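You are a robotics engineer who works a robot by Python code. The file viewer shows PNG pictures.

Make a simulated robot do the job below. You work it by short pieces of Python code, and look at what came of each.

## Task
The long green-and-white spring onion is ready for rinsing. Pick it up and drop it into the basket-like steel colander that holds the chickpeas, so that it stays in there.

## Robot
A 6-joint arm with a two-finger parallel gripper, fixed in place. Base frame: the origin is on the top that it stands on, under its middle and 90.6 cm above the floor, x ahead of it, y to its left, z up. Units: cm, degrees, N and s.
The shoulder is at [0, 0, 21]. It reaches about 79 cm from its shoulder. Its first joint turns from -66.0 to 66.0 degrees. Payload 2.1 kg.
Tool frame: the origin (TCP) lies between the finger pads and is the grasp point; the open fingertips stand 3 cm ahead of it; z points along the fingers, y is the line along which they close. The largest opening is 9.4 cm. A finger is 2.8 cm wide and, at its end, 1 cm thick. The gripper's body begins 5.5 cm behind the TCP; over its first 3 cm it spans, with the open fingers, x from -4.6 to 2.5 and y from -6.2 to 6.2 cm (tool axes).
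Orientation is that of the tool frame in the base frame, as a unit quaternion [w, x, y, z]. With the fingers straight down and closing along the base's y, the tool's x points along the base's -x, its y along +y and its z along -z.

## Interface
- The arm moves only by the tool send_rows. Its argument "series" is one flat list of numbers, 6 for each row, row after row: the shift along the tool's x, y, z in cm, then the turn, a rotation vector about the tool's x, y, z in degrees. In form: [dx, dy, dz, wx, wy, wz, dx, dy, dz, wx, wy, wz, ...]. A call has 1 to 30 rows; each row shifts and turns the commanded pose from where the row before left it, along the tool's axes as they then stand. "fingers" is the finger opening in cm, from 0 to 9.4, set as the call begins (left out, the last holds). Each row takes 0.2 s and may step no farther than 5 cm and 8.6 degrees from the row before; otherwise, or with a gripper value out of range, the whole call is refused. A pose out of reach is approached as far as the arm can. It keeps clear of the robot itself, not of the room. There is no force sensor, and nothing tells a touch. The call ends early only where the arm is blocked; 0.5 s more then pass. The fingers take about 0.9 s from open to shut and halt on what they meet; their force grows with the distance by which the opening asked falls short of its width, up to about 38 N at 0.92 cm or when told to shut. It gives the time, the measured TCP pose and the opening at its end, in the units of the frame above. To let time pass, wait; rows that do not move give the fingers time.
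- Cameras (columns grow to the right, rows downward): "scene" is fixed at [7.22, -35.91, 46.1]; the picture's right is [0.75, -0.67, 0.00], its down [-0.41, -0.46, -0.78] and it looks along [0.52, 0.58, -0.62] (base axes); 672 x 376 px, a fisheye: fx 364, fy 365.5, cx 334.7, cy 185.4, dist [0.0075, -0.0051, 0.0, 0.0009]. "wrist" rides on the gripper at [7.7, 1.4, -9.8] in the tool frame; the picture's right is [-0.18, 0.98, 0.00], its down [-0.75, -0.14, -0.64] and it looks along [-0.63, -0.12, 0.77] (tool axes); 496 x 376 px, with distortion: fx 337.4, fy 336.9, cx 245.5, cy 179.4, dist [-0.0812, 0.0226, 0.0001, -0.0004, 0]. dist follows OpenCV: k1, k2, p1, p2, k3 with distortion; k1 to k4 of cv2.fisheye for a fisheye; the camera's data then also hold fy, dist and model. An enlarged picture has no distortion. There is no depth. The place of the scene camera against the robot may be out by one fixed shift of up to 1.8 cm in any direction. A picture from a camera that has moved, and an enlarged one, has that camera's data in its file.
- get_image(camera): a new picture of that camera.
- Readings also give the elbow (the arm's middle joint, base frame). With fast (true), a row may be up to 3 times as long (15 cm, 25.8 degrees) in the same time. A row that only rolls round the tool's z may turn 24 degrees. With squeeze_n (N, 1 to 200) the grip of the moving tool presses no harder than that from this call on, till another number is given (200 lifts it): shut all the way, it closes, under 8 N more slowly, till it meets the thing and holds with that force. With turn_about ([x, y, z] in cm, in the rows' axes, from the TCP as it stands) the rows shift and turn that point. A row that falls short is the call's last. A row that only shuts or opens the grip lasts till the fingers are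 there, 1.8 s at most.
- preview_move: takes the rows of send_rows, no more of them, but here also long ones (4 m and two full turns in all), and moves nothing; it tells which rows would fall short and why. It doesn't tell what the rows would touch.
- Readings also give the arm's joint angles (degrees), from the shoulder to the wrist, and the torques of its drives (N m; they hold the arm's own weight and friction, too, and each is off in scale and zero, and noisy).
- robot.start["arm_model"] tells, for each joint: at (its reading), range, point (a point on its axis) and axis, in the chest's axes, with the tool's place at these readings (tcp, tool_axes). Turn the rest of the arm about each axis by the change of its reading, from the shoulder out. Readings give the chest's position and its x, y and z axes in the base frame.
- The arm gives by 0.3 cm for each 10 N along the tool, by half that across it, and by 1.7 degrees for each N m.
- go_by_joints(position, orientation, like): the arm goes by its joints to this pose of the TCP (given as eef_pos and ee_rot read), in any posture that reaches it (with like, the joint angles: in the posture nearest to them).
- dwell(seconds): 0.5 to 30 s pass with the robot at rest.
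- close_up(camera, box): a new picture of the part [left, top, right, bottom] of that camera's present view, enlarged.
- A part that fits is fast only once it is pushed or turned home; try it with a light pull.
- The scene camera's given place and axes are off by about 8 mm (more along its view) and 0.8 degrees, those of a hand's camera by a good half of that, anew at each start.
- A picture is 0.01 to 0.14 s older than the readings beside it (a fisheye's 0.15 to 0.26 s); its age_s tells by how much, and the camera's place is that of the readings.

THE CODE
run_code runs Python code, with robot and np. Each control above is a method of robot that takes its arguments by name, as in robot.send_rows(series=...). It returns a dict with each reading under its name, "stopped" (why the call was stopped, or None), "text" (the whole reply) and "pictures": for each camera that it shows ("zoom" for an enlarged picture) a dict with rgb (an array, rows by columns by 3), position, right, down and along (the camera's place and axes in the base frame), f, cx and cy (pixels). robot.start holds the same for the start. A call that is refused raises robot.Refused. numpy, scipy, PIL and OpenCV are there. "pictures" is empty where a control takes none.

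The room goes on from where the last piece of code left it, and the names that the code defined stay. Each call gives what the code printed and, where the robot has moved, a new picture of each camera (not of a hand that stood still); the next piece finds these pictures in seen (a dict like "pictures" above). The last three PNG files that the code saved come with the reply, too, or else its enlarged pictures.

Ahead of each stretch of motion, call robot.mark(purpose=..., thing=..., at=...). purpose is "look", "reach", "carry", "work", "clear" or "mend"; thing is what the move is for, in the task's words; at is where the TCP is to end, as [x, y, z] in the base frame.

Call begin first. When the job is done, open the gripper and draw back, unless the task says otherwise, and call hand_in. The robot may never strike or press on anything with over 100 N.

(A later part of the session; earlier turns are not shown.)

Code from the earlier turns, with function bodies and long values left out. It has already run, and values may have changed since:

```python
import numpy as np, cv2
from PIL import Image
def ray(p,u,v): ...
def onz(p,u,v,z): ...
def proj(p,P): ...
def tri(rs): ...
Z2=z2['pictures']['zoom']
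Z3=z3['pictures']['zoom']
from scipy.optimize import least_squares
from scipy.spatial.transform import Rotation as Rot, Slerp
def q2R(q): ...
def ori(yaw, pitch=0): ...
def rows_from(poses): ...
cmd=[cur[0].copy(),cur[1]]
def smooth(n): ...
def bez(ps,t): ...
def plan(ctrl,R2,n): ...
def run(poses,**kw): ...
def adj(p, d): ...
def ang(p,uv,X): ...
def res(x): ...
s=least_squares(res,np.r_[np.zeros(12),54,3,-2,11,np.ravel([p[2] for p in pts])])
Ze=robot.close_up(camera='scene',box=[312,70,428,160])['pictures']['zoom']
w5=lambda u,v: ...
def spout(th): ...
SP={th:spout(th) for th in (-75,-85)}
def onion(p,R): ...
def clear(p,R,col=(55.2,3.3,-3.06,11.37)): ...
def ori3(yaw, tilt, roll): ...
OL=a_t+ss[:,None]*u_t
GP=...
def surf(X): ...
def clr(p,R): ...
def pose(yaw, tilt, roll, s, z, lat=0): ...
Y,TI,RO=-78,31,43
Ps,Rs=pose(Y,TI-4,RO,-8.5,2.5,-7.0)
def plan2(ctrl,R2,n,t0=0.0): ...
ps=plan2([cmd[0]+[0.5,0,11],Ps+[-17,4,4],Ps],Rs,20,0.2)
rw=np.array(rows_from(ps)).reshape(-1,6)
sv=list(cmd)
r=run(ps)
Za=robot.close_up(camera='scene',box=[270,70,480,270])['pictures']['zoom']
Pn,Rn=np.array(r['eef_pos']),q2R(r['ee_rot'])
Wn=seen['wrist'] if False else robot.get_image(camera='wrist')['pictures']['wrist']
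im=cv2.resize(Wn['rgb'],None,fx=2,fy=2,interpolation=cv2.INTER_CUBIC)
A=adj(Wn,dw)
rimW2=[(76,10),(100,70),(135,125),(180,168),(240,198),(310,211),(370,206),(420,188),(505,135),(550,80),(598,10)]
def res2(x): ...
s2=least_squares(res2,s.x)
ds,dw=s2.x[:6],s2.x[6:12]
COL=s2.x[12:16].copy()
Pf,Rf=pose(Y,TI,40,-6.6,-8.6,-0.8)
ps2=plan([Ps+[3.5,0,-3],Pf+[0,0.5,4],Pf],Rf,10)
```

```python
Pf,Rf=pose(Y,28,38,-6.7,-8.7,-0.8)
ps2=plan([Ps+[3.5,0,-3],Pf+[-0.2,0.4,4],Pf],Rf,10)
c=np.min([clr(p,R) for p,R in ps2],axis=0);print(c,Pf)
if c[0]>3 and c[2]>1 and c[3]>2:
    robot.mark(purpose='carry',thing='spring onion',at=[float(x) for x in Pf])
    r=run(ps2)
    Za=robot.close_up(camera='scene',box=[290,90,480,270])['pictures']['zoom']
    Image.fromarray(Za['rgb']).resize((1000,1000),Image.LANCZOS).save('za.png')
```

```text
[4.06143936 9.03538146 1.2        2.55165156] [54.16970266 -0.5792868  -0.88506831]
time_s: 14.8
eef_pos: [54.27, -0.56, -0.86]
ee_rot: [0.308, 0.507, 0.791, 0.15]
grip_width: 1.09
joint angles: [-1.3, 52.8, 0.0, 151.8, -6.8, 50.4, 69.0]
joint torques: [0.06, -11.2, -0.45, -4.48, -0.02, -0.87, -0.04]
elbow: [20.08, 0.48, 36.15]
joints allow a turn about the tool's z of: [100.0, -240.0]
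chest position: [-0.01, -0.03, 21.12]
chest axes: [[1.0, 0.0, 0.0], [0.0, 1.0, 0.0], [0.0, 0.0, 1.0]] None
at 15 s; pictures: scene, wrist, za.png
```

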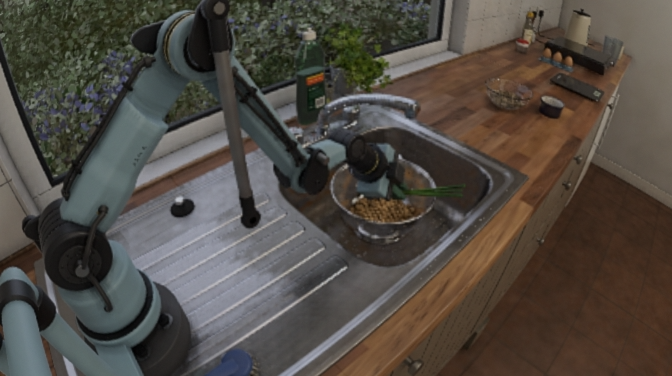

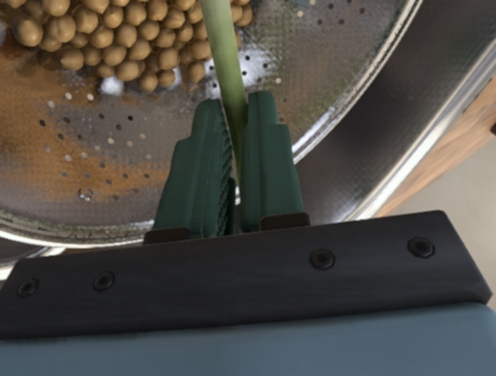

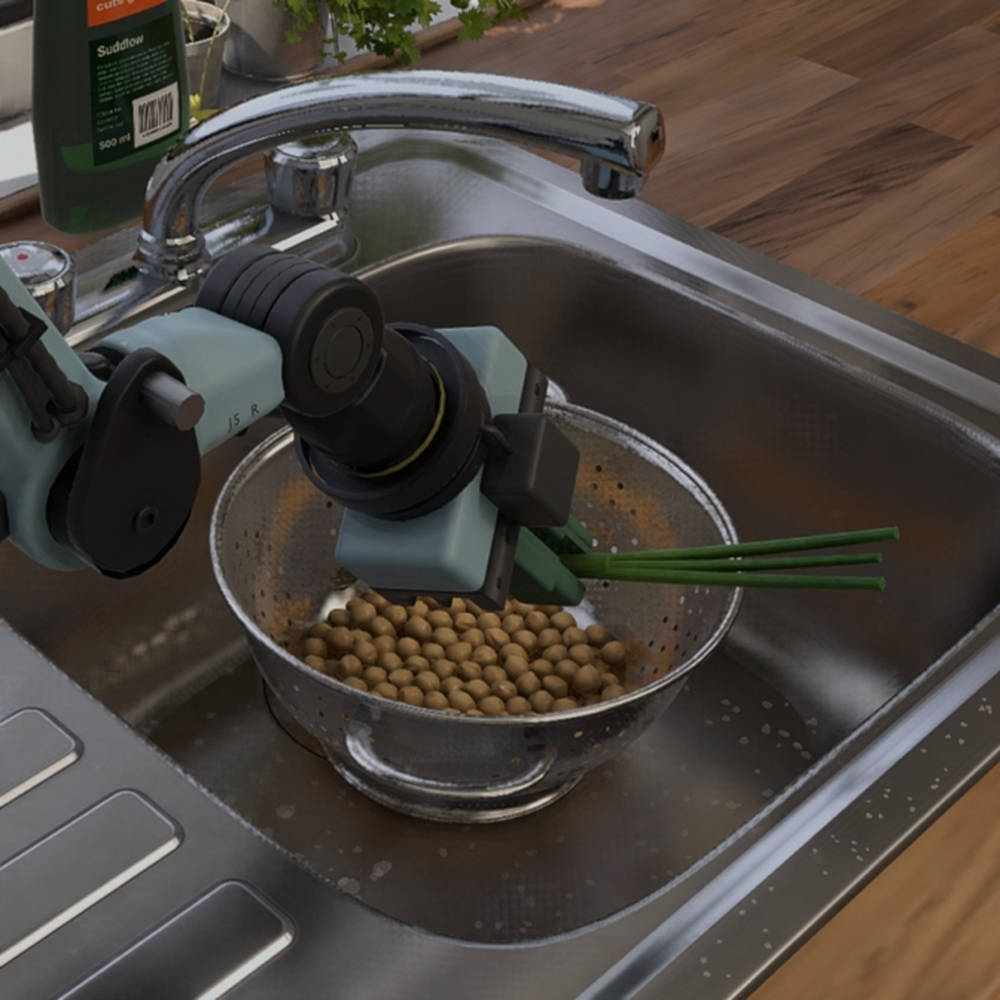

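```python
robot.mark(purpose='clear',thing='spring onion',at=[float(x) for x in Pf])
r=robot.send_rows(series=[0]*6,fingers=5.0);print(r['text'],r['stopped'])
Za=robot.close_up(camera='scene',box=[290,90,480,270])['pictures']['zoom']
Image.fromarray(Za['rgb']).resize((1000,1000),Image.LANCZOS).save('za.png')
```

```text
time_s: 15.8
eef_pos: [54.26, -0.55, -0.86]
ee_rot: [0.308, 0.507, 0.791, 0.15]
grip_width: 5.0
joint angles: [-1.3, 52.7, 0.0, 151.8, -6.8, 50.4, 69.0]
joint torques: [0.21, -11.49, -0.22, -4.63, -0.02, -0.77, -0.08]
elbow: [20.08, 0.48, 36.15]
joints allow a turn about the tool's z of: [100.0, -240.0]
chest position: [-0.01, -0.03, 21.12]
chest axes: [[1.0, 0.0, 0.0], [0.0, 1.0, 0.0], [0.0, 0.0, 1.0]] None
at 16 s; pictures: scene, wrist, za.png
```

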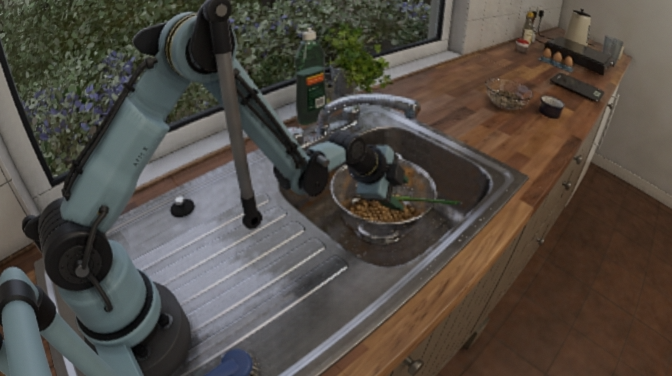

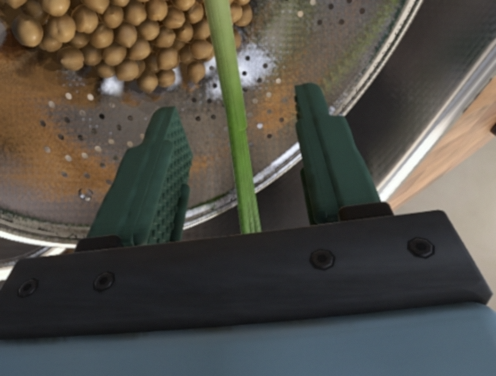

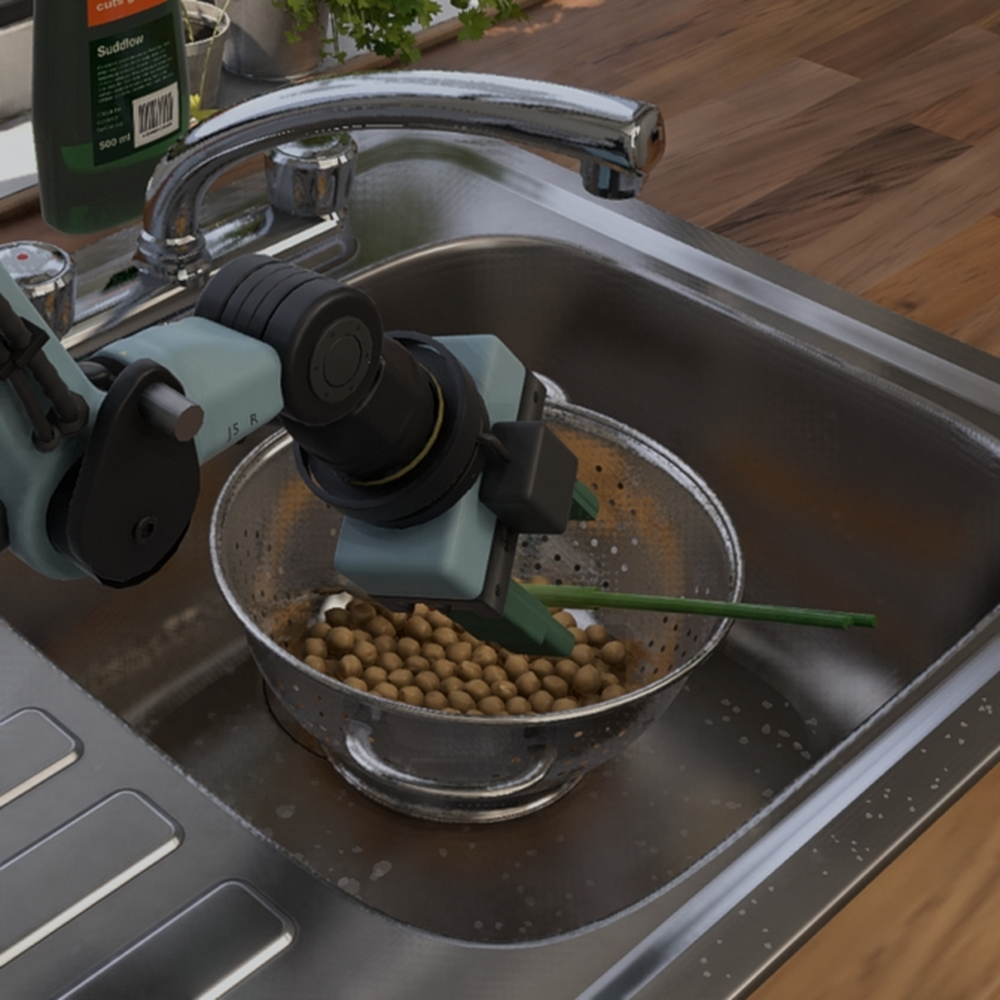

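```python
Pe=np.array([40,0.5,19.0])
ps3=plan([Pf+Rf.apply([0,0,-7])+[0,0,1.5],Pe],Rf,10)
print(np.min([clr(p,R) for p,R in ps3],axis=0)[[0,3]])
robot.mark(purpose='clear',thing='spring onion',at=[float(x) for x in Pe])
r=run(ps3)
Za=robot.close_up(camera='scene',box=[310,120,480,270])['pictures']['zoom']
Image.fromarray(Za['rgb']).resize((1100,1100),Image.LANCZOS).save('za.png')
```

```text
[4.82292047 2.55165156]
time_s: 18.2
eef_pos: [39.99, 0.43, 19.03]
ee_rot: [0.308, 0.507, 0.791, 0.15]
grip_width: 5.0
joint angles: [-4.1, -10.5, 0.0, 117.7, -9.0, 50.8, 72.5]
joint torques: [-0.51, -5.08, -0.31, -6.67, -0.17, -0.82, -0.01]
elbow: [-4.3, -0.47, 45.6]
joints allow a turn about the tool's z of: [100.0, -240.0]
chest position: [-0.01, -0.03, 21.12]
chest axes: [[1.0, 0.0, 0.0], [0.0, 1.0, 0.0], [0.0, 0.0, 1.0]] None
at 18 s; pictures: scene, wrist, za.png
```

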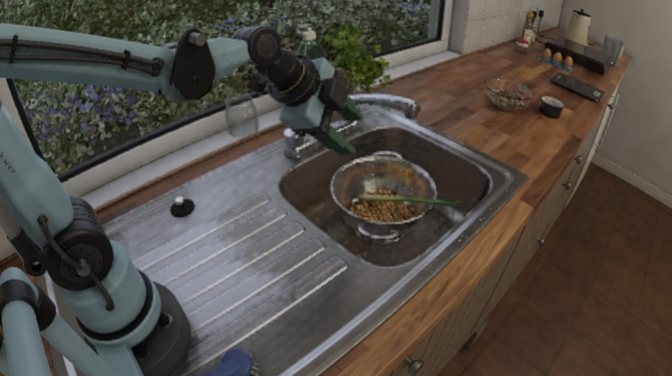

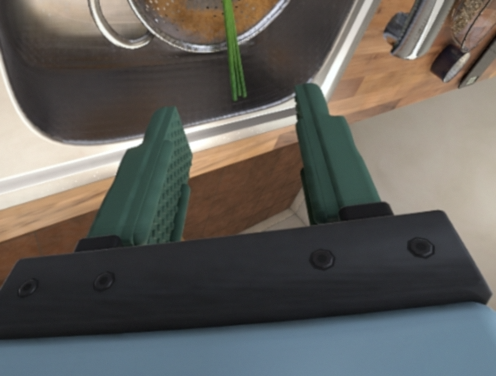

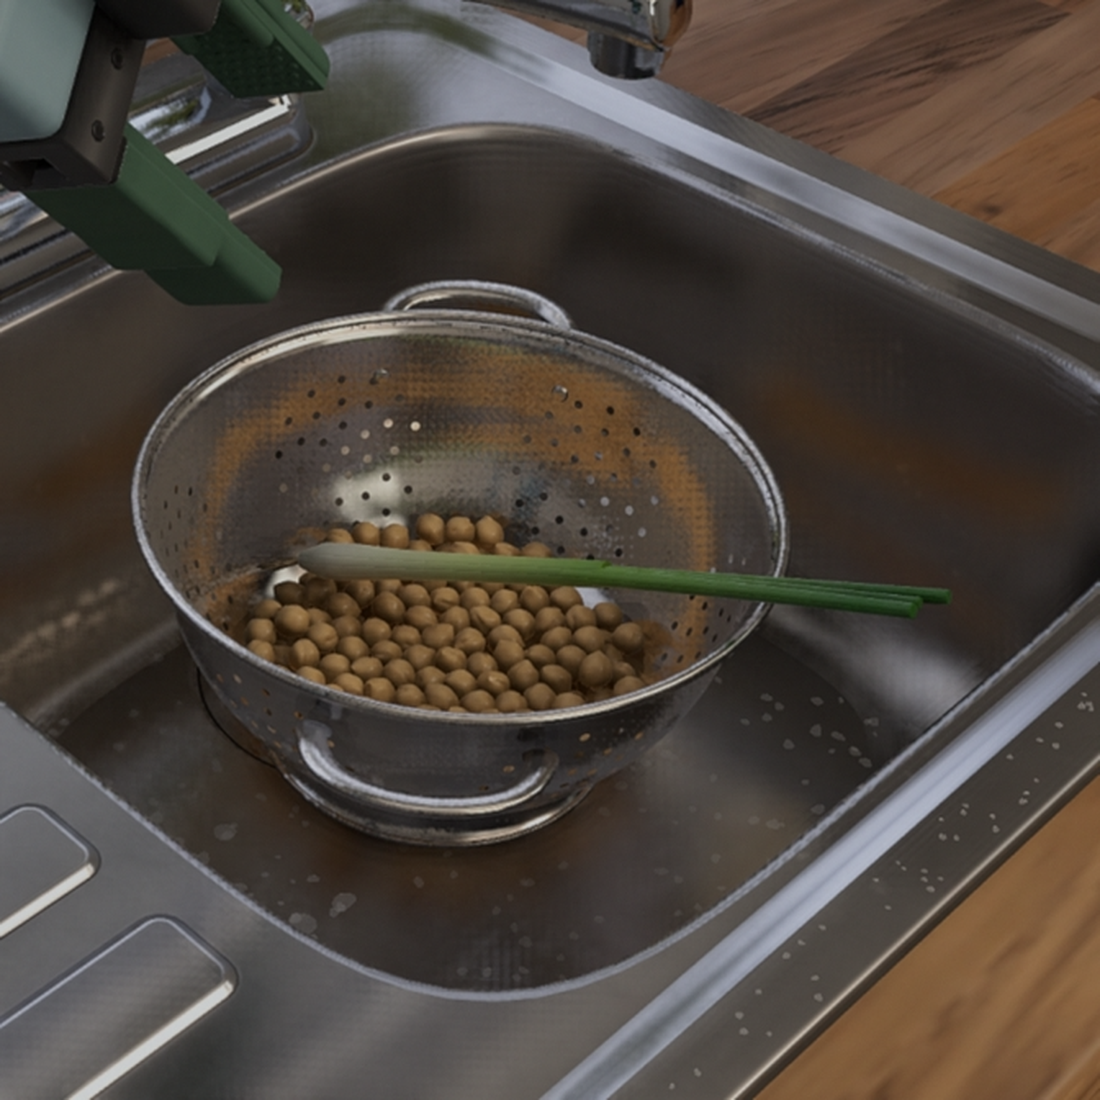

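Request:
hand_in()

```text
Handed in.
```

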